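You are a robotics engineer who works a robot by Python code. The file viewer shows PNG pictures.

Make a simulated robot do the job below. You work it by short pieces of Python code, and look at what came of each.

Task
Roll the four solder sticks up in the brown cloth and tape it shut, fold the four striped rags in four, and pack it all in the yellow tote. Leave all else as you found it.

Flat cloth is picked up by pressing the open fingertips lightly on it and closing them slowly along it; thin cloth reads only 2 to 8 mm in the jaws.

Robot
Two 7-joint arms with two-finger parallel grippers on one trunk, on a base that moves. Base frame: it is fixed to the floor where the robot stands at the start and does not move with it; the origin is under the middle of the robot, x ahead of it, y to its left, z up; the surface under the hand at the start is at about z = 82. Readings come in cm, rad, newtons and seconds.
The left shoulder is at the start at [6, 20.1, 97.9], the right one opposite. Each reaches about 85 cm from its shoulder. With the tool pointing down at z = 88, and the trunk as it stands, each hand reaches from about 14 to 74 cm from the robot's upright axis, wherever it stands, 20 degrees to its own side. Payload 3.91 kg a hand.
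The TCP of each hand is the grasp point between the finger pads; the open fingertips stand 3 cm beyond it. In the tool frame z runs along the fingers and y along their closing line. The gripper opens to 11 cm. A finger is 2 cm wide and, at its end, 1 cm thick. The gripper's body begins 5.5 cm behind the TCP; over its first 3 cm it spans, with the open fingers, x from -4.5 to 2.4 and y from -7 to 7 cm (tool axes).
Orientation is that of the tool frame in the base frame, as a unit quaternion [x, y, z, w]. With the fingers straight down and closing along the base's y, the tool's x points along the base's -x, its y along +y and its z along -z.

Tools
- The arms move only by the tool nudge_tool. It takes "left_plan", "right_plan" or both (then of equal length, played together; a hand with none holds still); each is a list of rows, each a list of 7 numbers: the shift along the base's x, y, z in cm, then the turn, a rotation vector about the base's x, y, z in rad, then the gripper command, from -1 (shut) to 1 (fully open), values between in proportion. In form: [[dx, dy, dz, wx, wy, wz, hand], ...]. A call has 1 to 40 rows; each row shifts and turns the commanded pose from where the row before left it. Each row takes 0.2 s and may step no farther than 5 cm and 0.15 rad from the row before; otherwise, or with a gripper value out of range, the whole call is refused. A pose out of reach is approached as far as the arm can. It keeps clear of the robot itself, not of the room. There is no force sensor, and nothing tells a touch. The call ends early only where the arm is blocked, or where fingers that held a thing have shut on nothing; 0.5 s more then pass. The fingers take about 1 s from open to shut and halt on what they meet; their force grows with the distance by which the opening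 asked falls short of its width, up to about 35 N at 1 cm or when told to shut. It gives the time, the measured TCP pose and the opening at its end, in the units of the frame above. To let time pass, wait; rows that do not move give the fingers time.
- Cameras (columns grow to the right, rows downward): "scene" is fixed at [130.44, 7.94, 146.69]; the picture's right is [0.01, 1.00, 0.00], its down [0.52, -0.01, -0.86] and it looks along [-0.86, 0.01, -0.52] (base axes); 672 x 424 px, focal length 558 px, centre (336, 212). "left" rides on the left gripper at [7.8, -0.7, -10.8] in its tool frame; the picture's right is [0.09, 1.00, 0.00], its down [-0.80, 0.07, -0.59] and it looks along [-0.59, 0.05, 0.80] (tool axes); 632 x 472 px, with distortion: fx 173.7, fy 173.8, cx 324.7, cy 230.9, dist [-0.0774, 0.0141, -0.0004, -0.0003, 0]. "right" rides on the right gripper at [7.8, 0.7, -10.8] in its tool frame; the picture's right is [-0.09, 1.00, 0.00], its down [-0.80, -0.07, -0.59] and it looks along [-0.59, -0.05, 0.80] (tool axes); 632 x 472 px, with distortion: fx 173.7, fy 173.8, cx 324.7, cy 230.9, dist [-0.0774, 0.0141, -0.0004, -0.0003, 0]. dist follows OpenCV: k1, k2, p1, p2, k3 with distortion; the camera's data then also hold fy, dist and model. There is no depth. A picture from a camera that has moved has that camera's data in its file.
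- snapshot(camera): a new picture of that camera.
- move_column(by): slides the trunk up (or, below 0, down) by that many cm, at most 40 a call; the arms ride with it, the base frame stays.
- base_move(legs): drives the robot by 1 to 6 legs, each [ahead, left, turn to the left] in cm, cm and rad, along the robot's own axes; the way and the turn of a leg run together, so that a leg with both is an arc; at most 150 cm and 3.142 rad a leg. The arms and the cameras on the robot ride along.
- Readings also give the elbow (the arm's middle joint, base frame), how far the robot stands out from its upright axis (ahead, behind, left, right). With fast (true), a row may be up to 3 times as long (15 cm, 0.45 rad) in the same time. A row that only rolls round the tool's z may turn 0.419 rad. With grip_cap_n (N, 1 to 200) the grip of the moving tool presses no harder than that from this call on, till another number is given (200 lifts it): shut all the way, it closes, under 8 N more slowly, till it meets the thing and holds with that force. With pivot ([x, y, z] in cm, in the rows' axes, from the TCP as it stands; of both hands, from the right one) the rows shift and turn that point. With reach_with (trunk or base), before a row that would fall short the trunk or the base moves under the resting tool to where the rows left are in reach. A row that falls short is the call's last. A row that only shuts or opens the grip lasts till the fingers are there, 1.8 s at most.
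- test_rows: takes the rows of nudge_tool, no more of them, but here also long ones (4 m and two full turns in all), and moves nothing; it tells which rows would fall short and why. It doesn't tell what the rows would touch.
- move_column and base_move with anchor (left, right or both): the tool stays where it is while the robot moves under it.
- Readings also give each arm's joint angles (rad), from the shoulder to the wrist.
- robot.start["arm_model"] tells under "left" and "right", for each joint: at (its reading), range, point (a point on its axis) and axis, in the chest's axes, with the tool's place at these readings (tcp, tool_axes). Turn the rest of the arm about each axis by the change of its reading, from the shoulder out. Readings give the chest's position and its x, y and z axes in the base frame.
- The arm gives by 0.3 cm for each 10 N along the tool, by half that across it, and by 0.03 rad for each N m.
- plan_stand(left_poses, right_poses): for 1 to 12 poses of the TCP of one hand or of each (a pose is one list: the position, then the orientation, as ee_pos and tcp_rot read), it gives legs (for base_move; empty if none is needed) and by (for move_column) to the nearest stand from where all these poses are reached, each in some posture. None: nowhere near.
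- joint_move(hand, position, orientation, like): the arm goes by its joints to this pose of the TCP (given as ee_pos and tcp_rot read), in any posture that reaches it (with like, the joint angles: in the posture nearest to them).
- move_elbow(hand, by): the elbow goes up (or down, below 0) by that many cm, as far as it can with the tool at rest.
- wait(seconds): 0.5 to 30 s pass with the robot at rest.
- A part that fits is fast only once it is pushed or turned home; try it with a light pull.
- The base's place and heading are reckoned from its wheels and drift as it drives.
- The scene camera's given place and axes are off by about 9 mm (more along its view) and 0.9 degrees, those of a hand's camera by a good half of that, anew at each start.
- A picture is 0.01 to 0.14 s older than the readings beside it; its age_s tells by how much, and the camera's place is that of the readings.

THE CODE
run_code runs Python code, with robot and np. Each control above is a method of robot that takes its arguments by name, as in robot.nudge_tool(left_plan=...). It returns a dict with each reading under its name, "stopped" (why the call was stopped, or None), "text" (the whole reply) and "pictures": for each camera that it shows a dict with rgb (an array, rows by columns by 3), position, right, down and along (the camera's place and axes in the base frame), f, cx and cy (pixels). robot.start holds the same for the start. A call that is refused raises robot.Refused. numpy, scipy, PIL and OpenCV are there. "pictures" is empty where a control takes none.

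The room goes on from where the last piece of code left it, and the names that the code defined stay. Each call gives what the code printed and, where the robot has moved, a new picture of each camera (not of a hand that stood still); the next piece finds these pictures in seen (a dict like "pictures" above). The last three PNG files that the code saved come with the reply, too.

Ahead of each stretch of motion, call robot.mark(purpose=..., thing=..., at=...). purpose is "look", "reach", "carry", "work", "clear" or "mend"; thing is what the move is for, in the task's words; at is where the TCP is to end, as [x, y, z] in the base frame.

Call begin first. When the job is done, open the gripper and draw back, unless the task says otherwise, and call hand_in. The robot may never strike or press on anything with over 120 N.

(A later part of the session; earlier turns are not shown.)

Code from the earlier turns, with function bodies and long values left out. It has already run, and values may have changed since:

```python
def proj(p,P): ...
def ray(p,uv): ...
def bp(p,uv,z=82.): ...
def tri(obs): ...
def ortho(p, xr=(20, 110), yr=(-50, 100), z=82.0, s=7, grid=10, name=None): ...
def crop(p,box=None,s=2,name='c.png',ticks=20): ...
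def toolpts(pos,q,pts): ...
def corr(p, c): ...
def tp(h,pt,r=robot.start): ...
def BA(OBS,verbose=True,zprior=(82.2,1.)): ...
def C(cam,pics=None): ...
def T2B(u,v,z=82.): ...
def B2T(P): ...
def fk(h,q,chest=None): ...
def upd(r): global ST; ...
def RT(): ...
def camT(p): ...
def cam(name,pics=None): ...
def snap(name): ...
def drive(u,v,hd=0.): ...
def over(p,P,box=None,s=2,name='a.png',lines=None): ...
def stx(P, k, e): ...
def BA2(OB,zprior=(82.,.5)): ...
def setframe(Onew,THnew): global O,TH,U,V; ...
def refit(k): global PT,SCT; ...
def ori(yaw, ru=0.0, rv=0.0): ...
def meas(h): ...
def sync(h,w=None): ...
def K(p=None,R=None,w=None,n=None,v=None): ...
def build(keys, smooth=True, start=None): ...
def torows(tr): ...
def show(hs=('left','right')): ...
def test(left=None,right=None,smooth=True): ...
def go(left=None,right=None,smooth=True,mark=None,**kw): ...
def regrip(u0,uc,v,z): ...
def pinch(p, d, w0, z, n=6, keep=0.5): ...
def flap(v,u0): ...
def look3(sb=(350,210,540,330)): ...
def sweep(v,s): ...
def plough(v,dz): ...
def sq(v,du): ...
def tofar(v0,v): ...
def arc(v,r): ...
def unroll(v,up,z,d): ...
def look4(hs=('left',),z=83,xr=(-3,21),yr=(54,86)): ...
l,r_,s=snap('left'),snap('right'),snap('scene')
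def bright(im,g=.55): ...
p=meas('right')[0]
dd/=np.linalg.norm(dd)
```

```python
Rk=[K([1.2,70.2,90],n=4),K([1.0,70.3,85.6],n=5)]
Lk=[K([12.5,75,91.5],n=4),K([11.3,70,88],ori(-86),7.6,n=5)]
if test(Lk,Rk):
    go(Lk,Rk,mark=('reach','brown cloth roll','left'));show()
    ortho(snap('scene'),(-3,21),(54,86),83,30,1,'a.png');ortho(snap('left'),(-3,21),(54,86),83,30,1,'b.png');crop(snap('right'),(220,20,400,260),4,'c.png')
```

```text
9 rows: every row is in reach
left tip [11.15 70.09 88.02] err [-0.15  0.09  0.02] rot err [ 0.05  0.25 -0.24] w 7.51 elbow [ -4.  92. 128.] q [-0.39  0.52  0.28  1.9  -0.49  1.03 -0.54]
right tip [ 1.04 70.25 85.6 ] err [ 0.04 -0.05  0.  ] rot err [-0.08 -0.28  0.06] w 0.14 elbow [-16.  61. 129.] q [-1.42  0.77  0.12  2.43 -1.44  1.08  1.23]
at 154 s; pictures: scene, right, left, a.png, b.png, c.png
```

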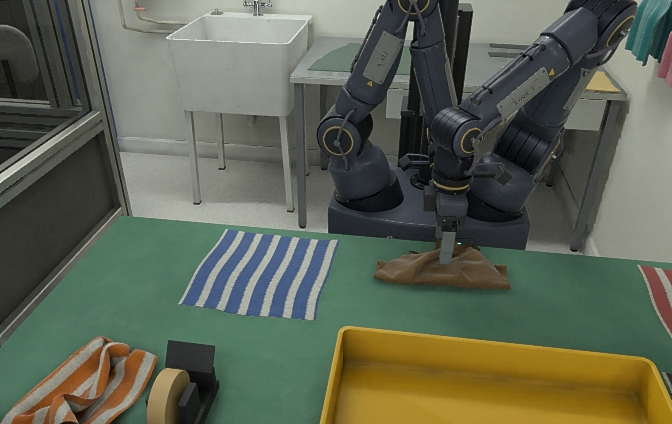

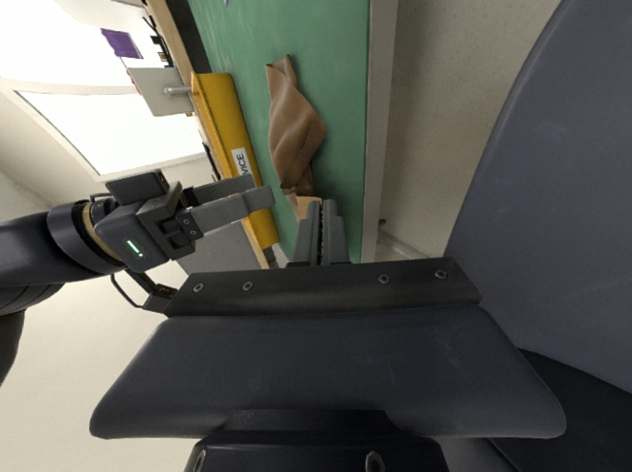

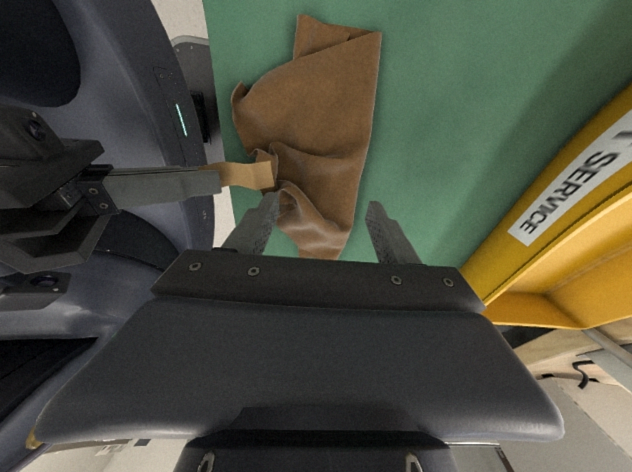

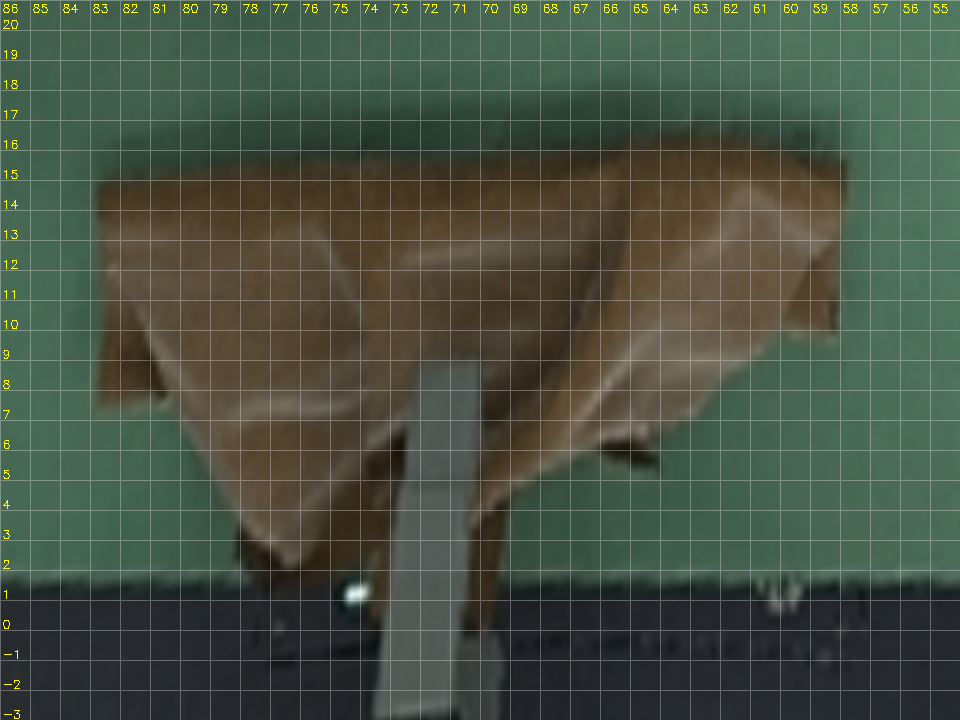

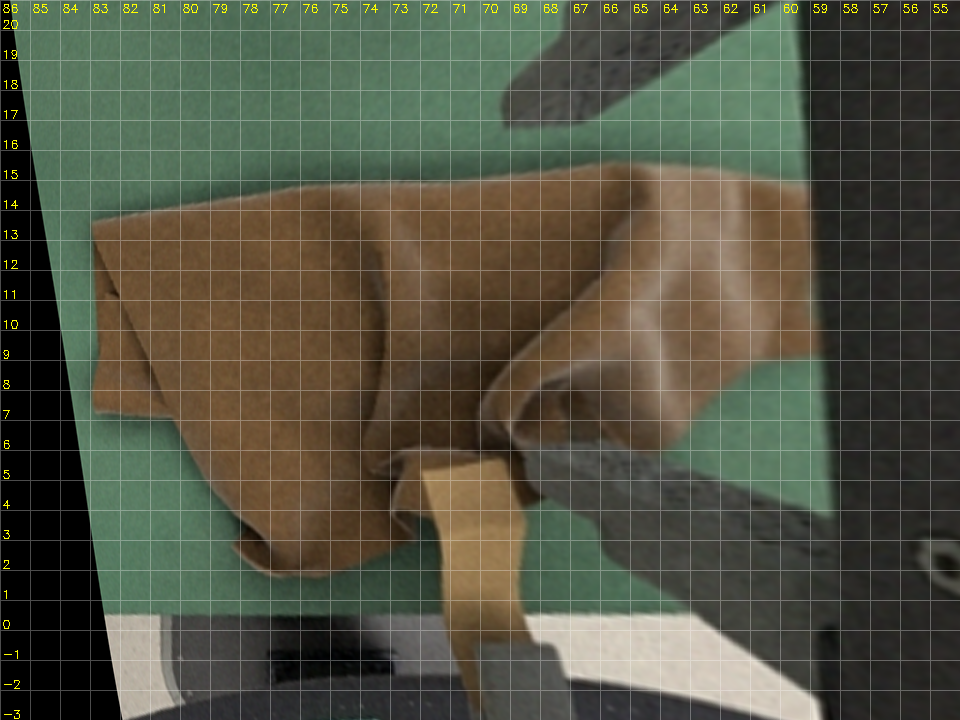

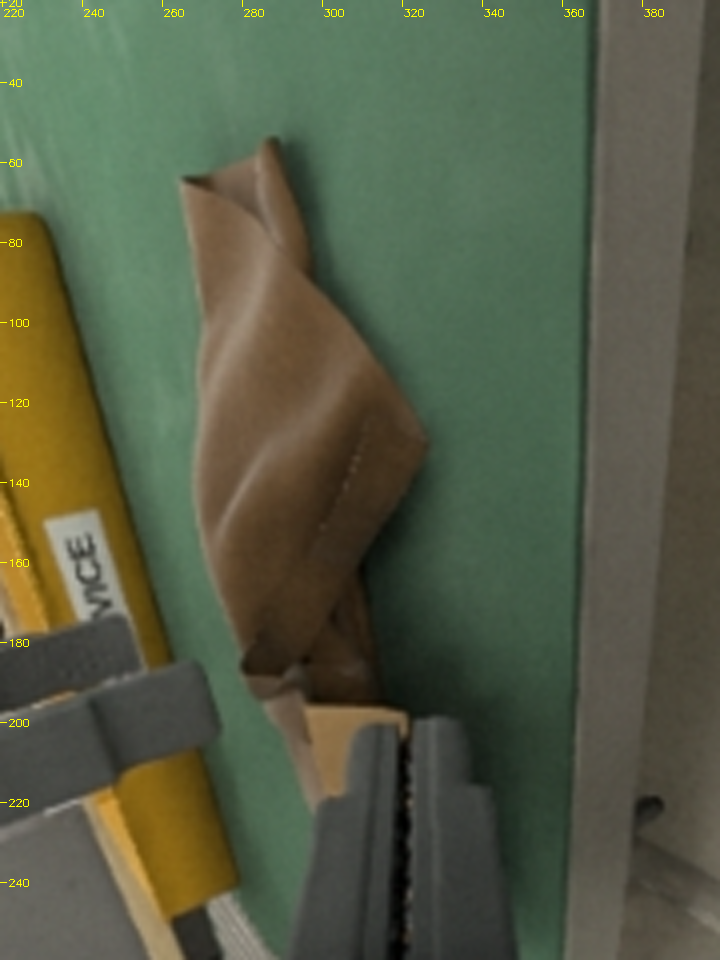

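```python
show()
ps=snap('scene'); pl=snap('left'); pr=snap('right')
crop(ps,(300,150,520,300),5,'a.png')
crop(pl,(100,80,550,420),2.5,'b.png')
crop(pr,(100,80,550,420),2.5,'c.png')
```

```text
left tip [11.15 70.09 88.02] err [-0.15  0.09  0.02] rot err [ 0.05  0.25 -0.24] w 7.51 elbow [ -4.  92. 128.] q [-0.39  0.52  0.28  1.9  -0.49  1.03 -0.54]
right tip [ 1.04 70.25 85.6 ] err [ 0.04 -0.05  0.  ] rot err [-0.08 -0.28  0.06] w 0.14 elbow [-16.  61. 129.] q [-1.42  0.77  0.12  2.43 -1.44  1.08  1.23]
at 154 s; pictures: a.png, b.png, c.png
```

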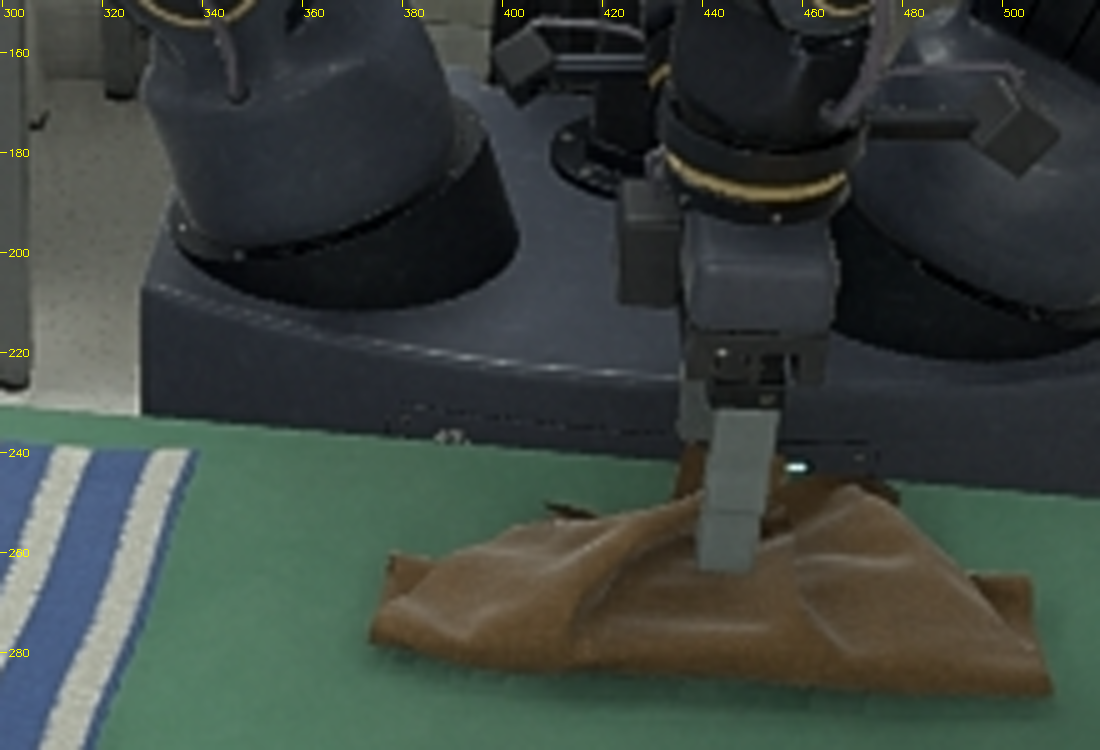

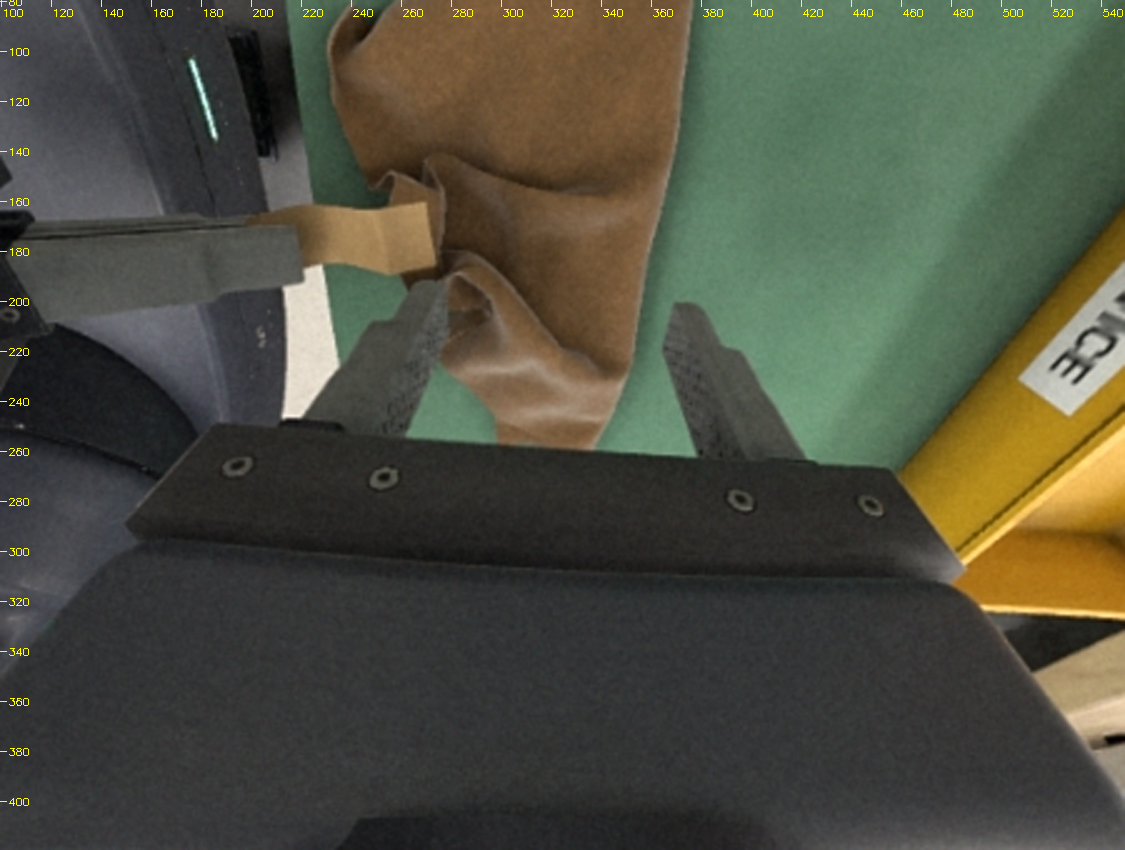

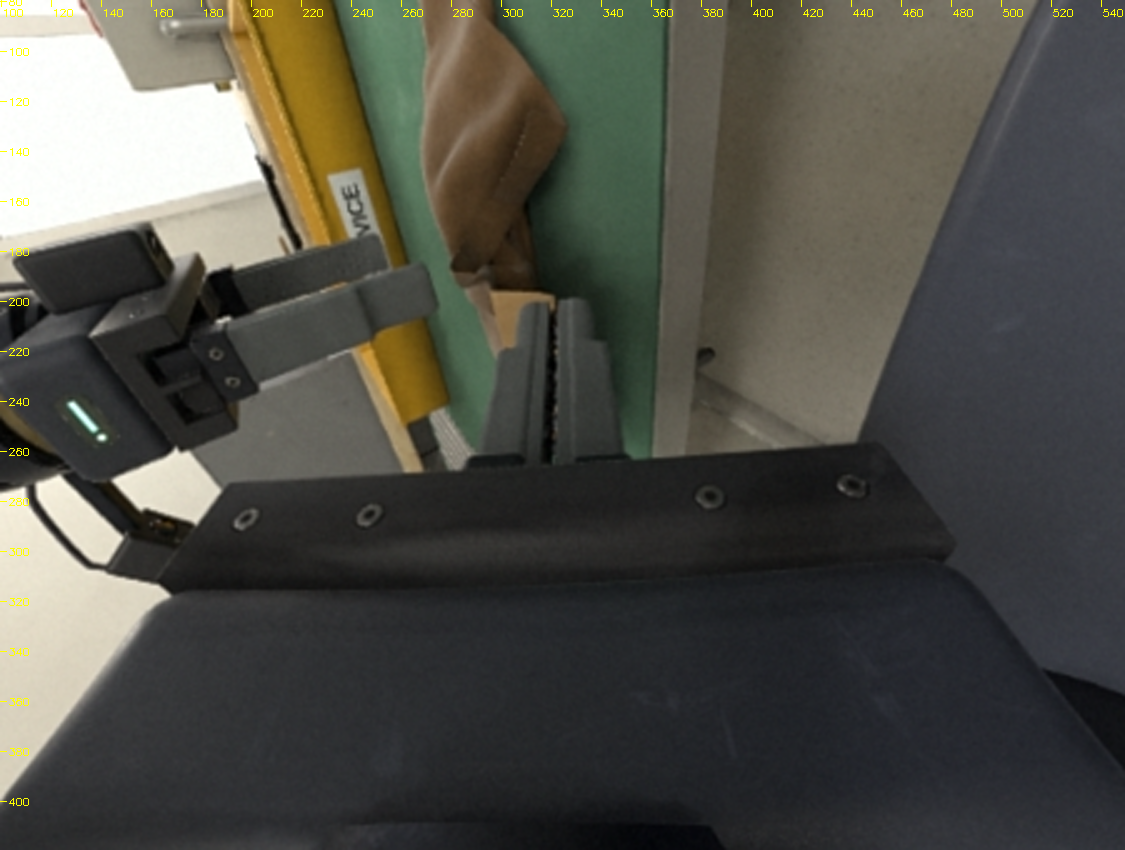

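```python
ortho(ps,(-3,21),(54,86),83,32,1,'a.png')
ortho(pl,(-3,21),(54,86),83,32,1,'b.png')
ortho(pr,(-3,21),(54,86),83,32,1,'c.png')
```

```text
at 154 s; pictures: a.png, b.png, c.png
```

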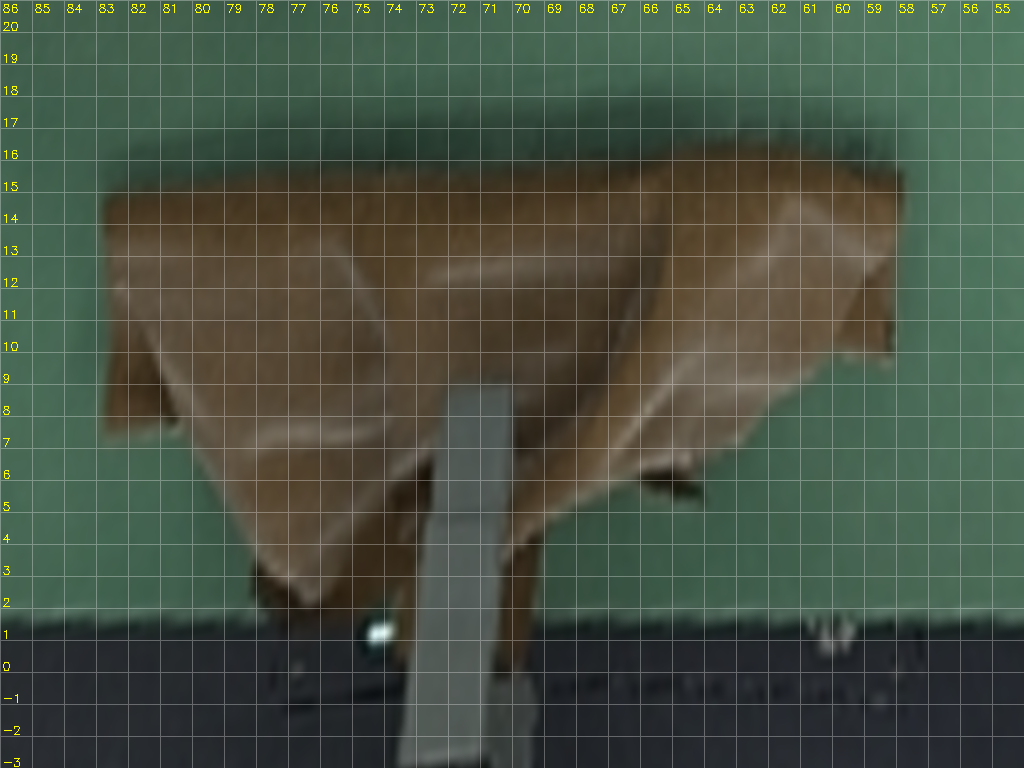

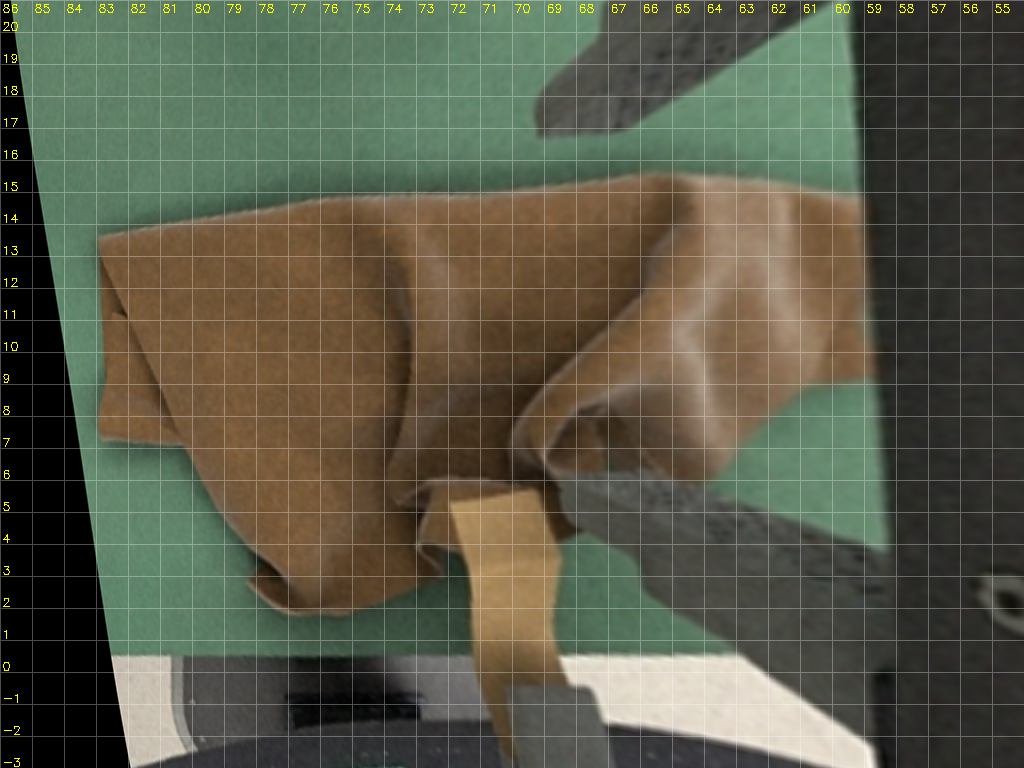

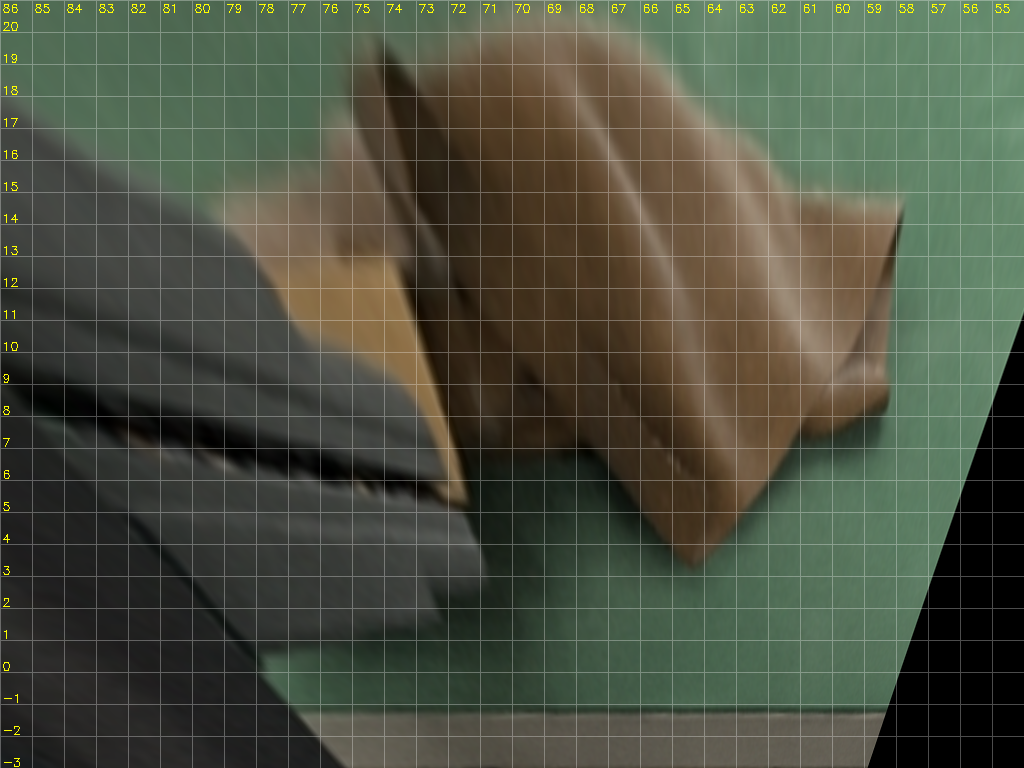

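```python
Rk=[K([-2.0,70.2,83.5],n=5)]
if test(None,Rk):
    go(None,Rk,mark=('work','brown cloth'))
show()
ps=snap('scene'); pl=snap('left'); pr=snap('right')
ortho(ps,(-5,19),(54,86),83,32,1,'a.png')
ortho(pl,(-5,19),(54,86),83,32,1,'b.png')
crop(pr,(220,60,420,260),5,'c.png')
```

```text
5 rows: every row is in reach
left tip [11.13 70.12 88.04] err [-0.17  0.12  0.04] rot err [ 0.05  0.25 -0.32] w 7.51 elbow [ -4.  92. 128.] q [-0.39  0.52  0.28  1.9  -0.49  1.03 -0.54]
right tip [-1.98 70.14 83.43] err [ 0.02 -0.06 -0.07] rot err [-0.18 -0.4   0.1 ] w 0.14 elbow [-18.  64. 127.] q [-1.5   0.87  0.17  2.43 -1.38  1.1   1.36]
at 156 s; pictures: scene, right, a.png, b.png, c.png
```

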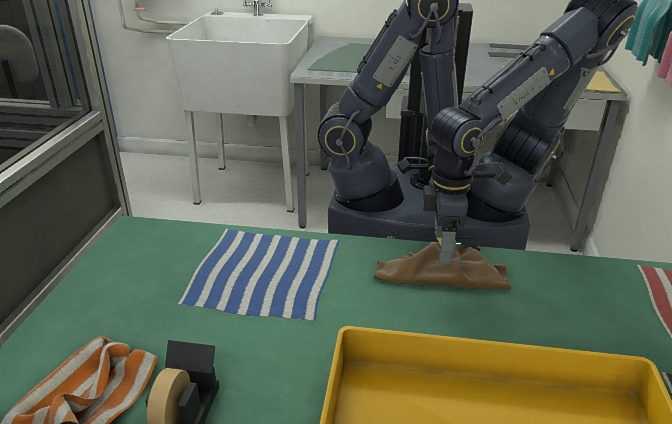

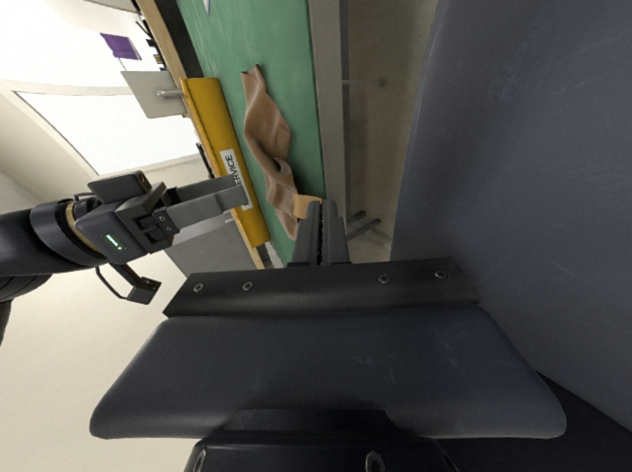

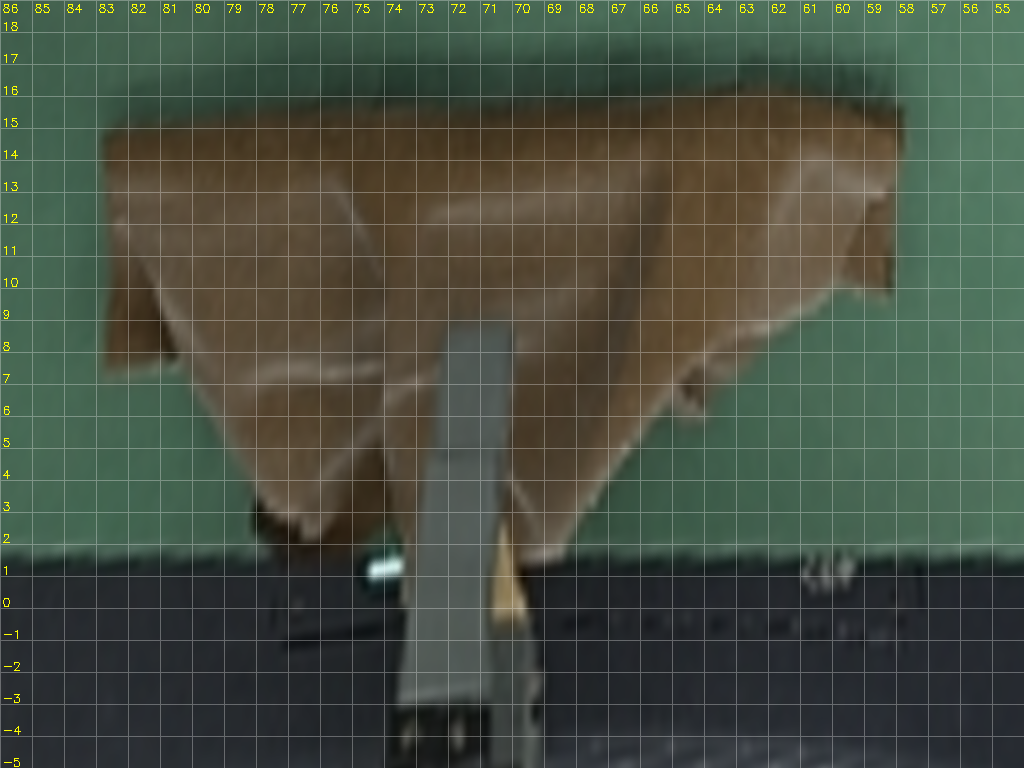

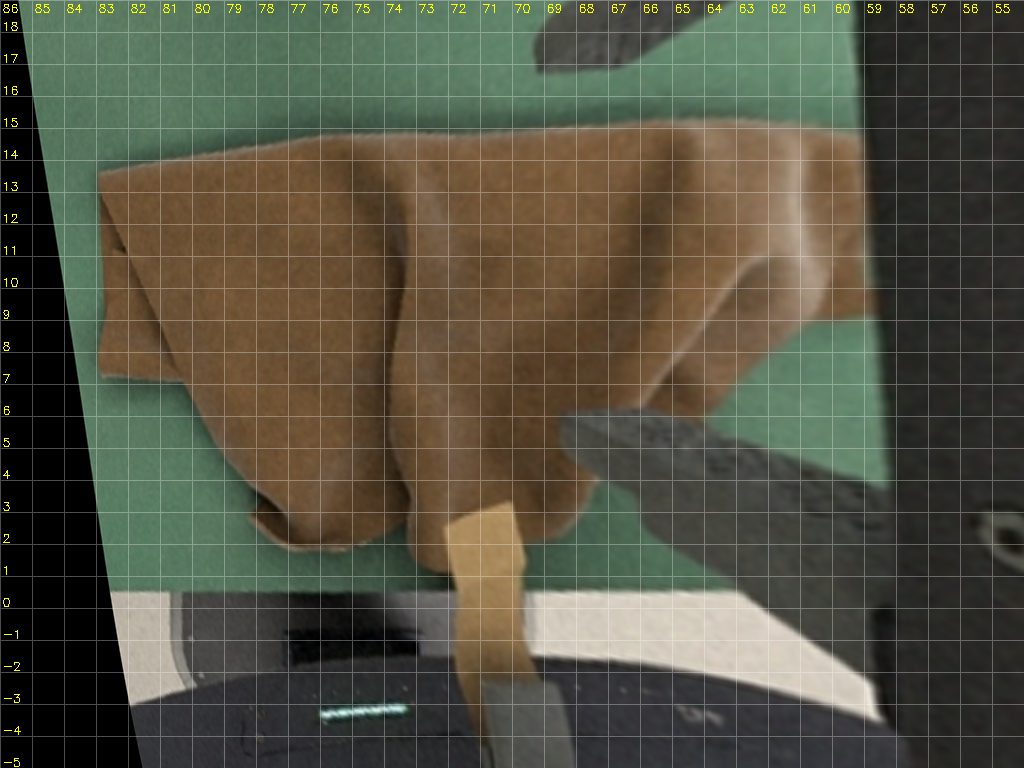

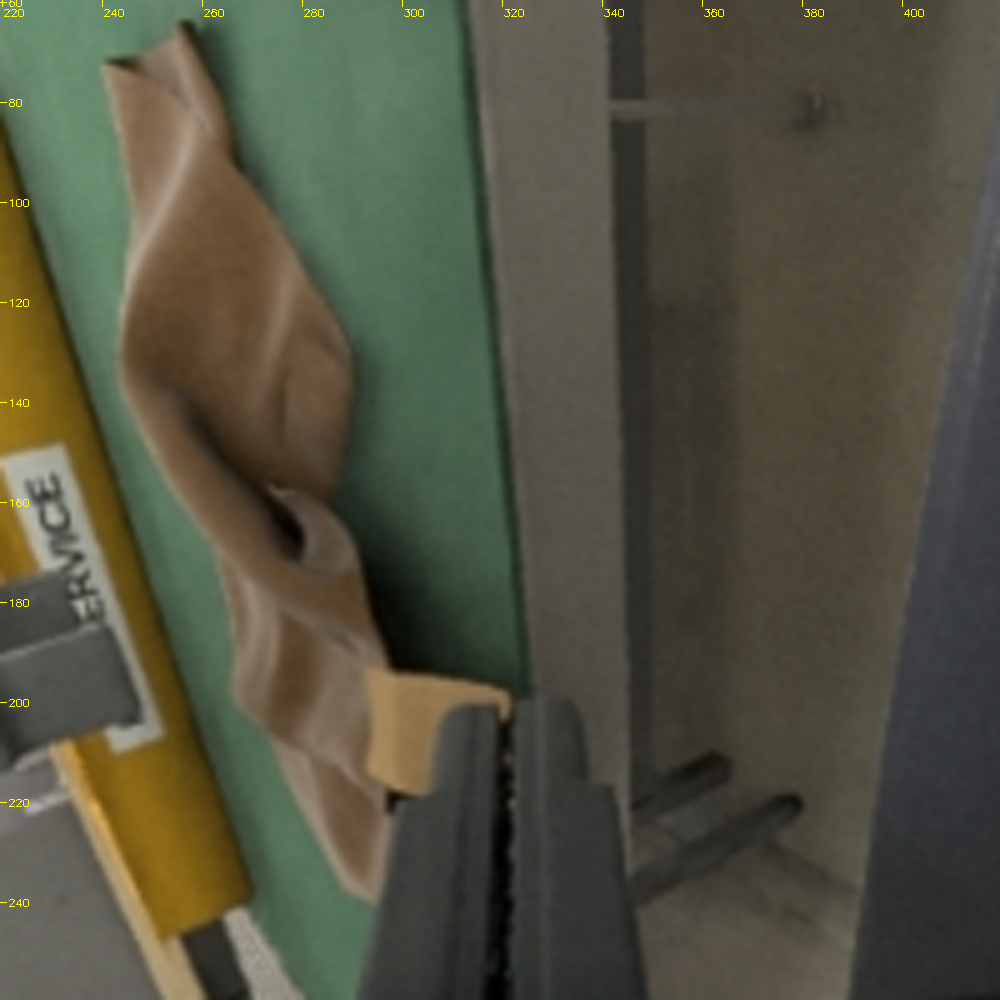

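```python
crop(pl,(175,120,295,240),8,'a.png',10)
crop(ps,(370,225,520,300),7,'b.png',10)
crop(pl,(200,0,400,150),5,'c.png',10)
print(pl['position'],pr['position'],ps['position'])
```

```text
[ 10.34  77.27 101.44] [-13.42  62.6   90.35] [ 98.83  62.38 147.2 ]
at 156 s; pictures: a.png, b.png, c.png
```

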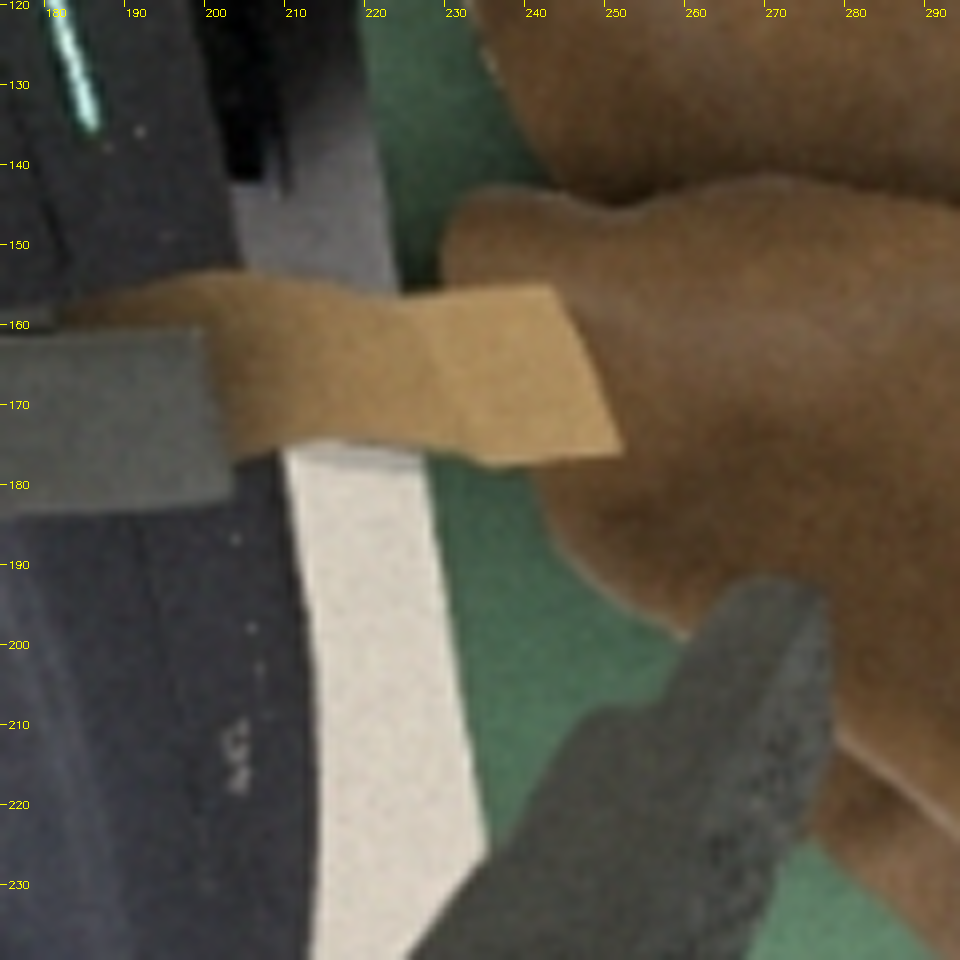

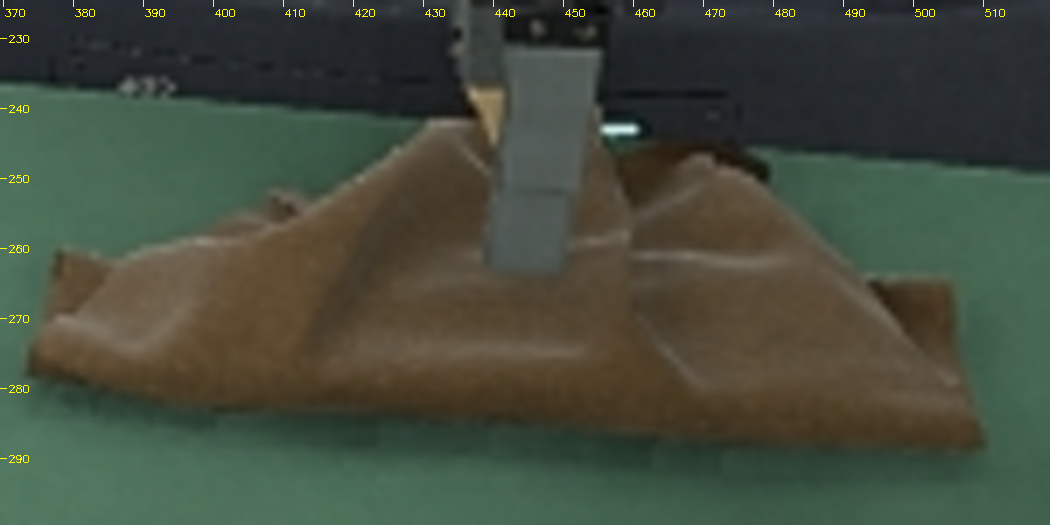

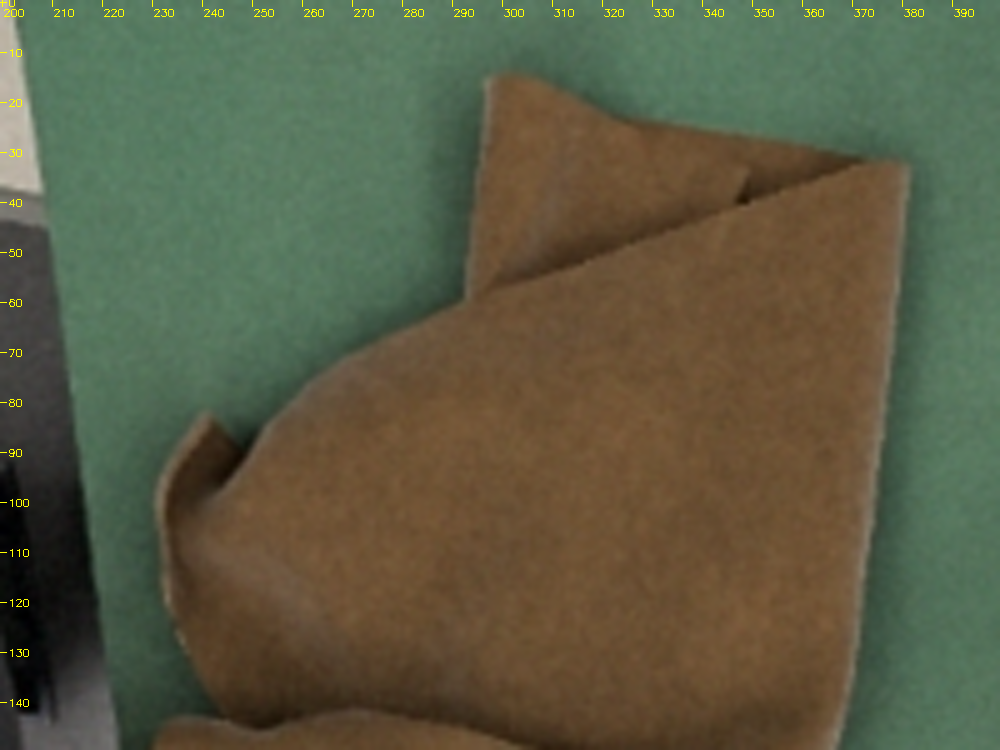

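```python
Rk=[K(w=1.2,n=2),K([-4.3,70.0,85.0],w=1.6,n=3),K([-1.5,66.5,88],ori(90,0,-25),w=.8),K([5.2,64.3,86.3],ori(90),w=0,n=4)]
Lk=[K(n=2),K([10.5,74,88.3],w=6,n=3),K([7,77.2,87.5],w=2.5),K([4.4,77.3,86.3],ori(-90),w=0,n=4)]
if test(Lk,Rk):
    go(Lk,Rk,mark=('reach','brown cloth'))
show()
ps=snap('scene'); pl=snap('left'); pr=snap('right')
ortho(ps,(-5,19),(54,86),82.5,32,1,'a.png')
ortho(pl,(-5,19),(54,86),82.5,32,1,'b.png')
ortho(pr,(-5,19),(54,86),82.5,32,1,'c.png')
```

```text
14 rows: right hand would fall short: row 4, 5 (row 4: the arm would meet the robot's body; short by 1.2 cm and 0.0 rad; another posture of the arm reaches the last pose; with reach_with the robot looks for a place from which the rows are in reach)
left tip [11.13 70.12 88.04] err [-0.17  0.12  0.04] rot err [ 0.05  0.25 -0.32] w 7.51 elbow [ -4.  92. 128.] q [-0.39  0.52  0.28  1.9  -0.49  1.03 -0.54]
right tip [-1.98 70.14 83.43] err [ 0.02 -0.06 -0.07] rot err [-0.18 -0.4   0.1 ] w 0.14 elbow [-18.  64. 127.] q [-1.5   0.87  0.17  2.43 -1.38  1.1   1.36]
at 156 s; pictures: scene, a.png, b.png, c.png
```

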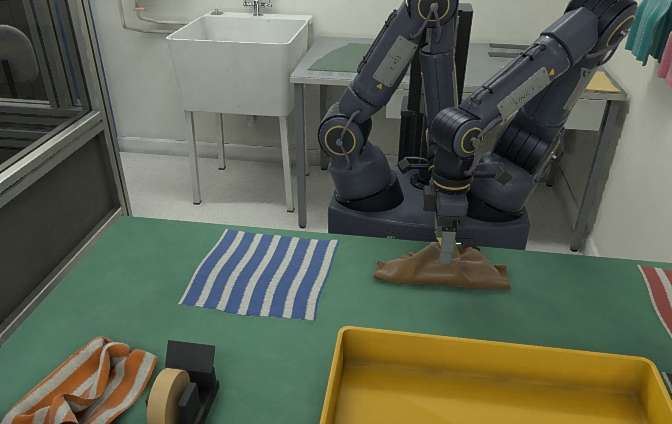

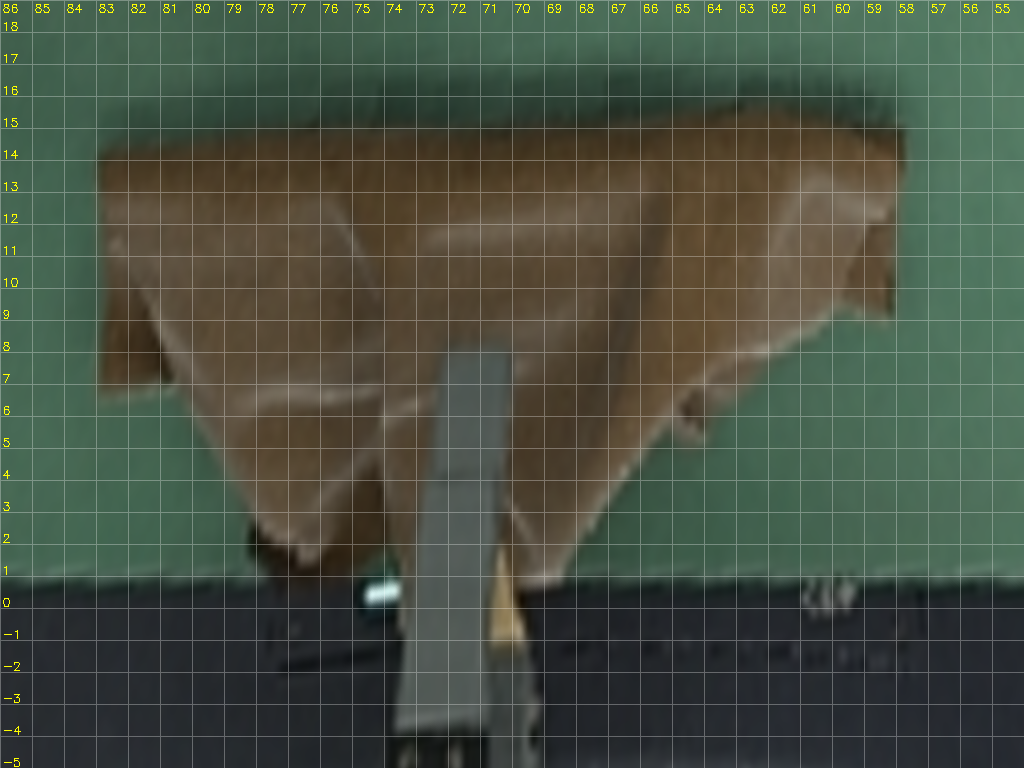

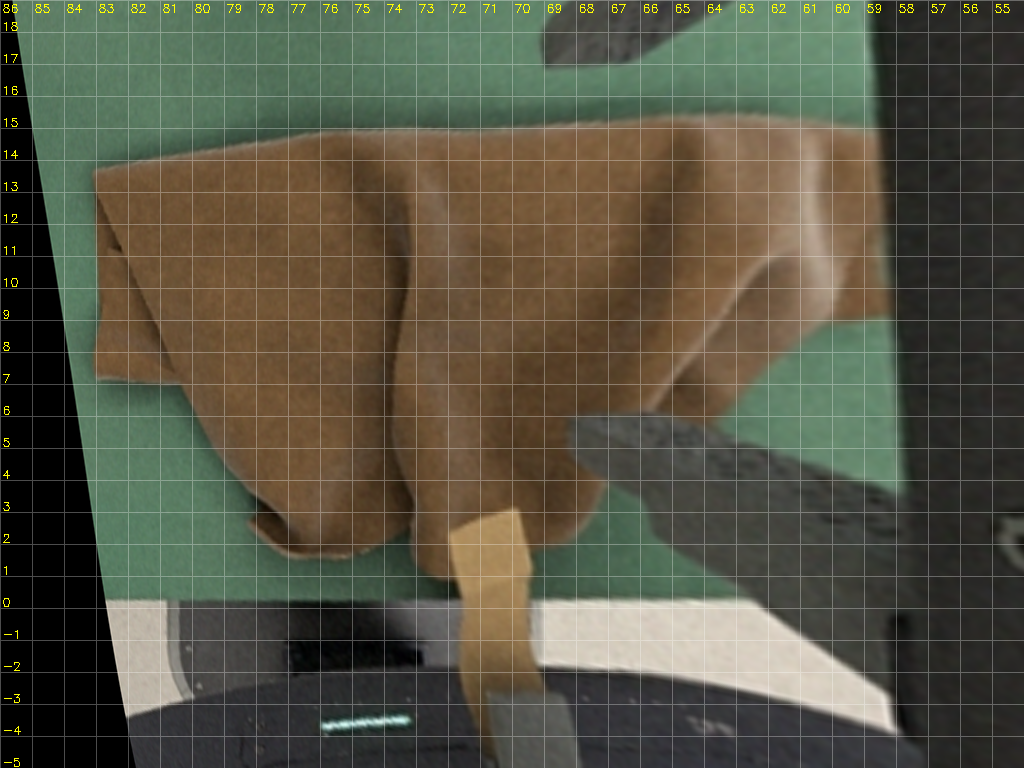

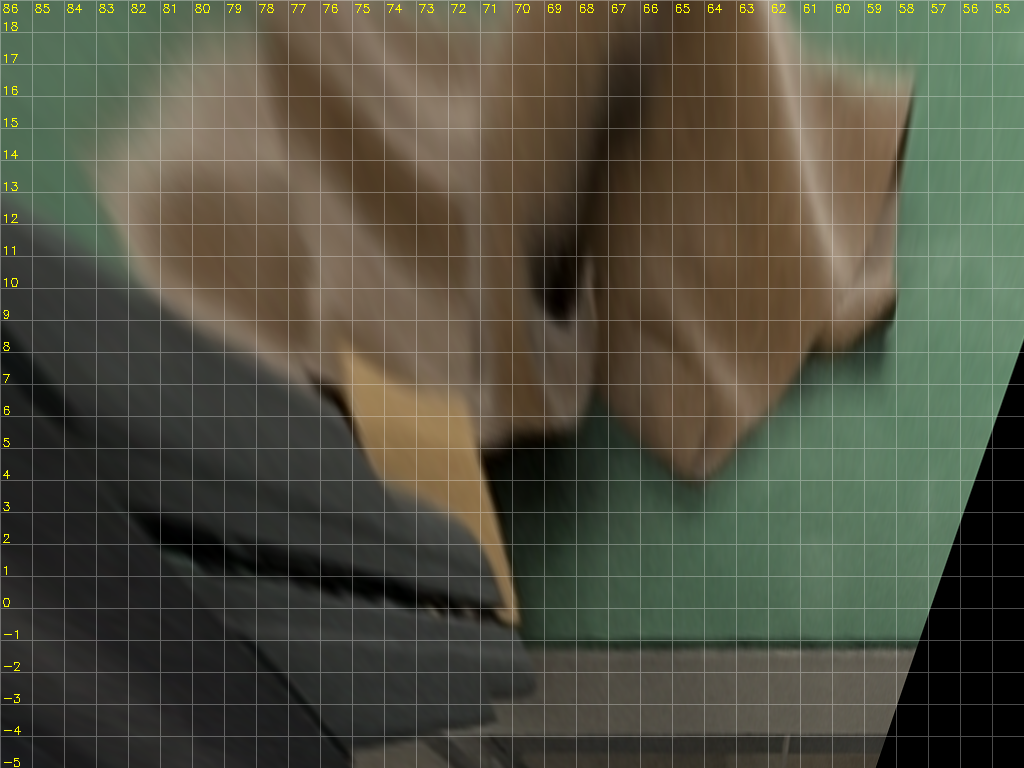

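```python
show()
Rk=[K(w=1.4,n=2),K([-2.4,66.6,84.0],w=1.8,n=3),K([0.5,64.8,87.5],ori(90,0,-28),w=.8),K([5.2,64.3,86.3],ori(90),w=0,n=4)]
Lk=[K(n=2),K([10.5,74,88.3],w=6,n=3),K([7,77.2,87.5],w=2.5),K([4.4,77.3,86.3],ori(-90),w=0,n=4)]
if test(Lk,Rk):
    go(Lk,Rk,mark=('reach','brown cloth'))
    show()
    ps=snap('scene'); pl=snap('left'); pr=snap('right')
    ortho(ps,(-5,19),(54,86),82.5,32,1,'a.png')
    ortho(pl,(-5,19),(54,86),82.5,32,1,'b.png')
    ortho(pr,(-5,19),(54,86),82.5,32,1,'c.png')
```

```text
left tip [11.13 70.12 88.04] err [-0.17  0.12  0.04] rot err [ 0.05  0.25 -0.32] w 7.51 elbow [ -4.  92. 128.] q [-0.39  0.52  0.28  1.9  -0.49  1.03 -0.54]
right tip [-1.98 70.14 83.43] err [ 0.02 -0.06 -0.07] rot err [-0.18 -0.4   0.1 ] w 0.14 elbow [-18.  64. 127.] q [-1.5   0.87  0.17  2.43 -1.38  1.1   1.36]
13 rows: right hand would fall short: row 4, 5 (row 4: the arm would meet the robot's body; short by 0.8 cm and 0.0 rad; another posture of the arm reaches the last pose; with reach_with the robot looks for a place from which the rows are in reach)
at 156 s; pictures: scene
```

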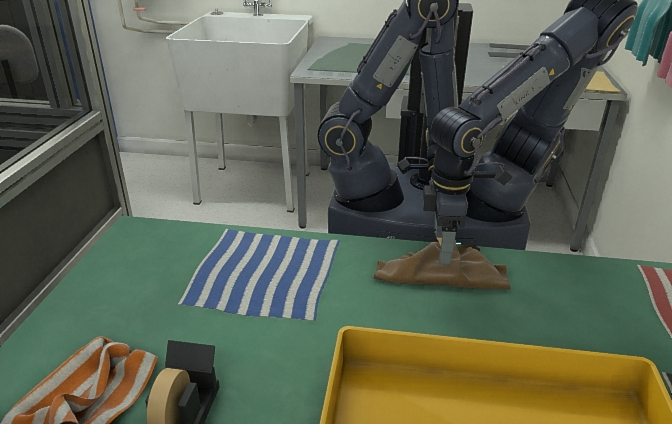

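```python
Rk=[K([-2.2,70.0,83.6],ori(90,0,-48),w=1.6,n=2),K([-3.6,68.6,85.0],ori(90,0,-28),w=2.2,n=3),K([0.5,65.5,87.3],ori(90,0,-12),w=1.0,n=3),K([5.2,64.3,86.3],ori(90),w=0,n=4)]
Lk=[K(n=2),K([10.5,75,88.3],w=6,n=3),K([7,77.3,87.5],w=2.5),K([4.4,77.3,86.3],ori(-90),w=0,n=4)]
if test(Lk,Rk):
    go(Lk,Rk,mark=('reach','brown cloth'))
    show()
    ps=snap('scene'); pl=snap('left'); pr=snap('right')
    ortho(ps,(-5,19),(54,86),82.5,32,1,'a.png')
    ortho(pl,(-5,19),(54,86),82.5,32,1,'b.png')
    ortho(pr,(-5,19),(54,86),82.5,32,1,'c.png')
```

```text
12 rows: every row is in reach
left tip [ 4.21 77.37 86.31] err [-0.19  0.07  0.01] rot err [-0.03  0.32 -0.05] w 0.0 elbow [-11.  97. 129.] q [-0.28  0.27  0.29  2.24 -0.48  0.9  -0.66]
right tip [ 5.26 64.19 86.21] err [ 0.06 -0.11 -0.09] rot err [ 0.1  -0.24  0.43] w 0.14 elbow [ -7.  42. 129.] q [-0.43  0.42  0.29  2.13 -0.49  0.91 -0.5 ]
at 159 s; pictures: scene, right, left, a.png, b.png, c.png
```

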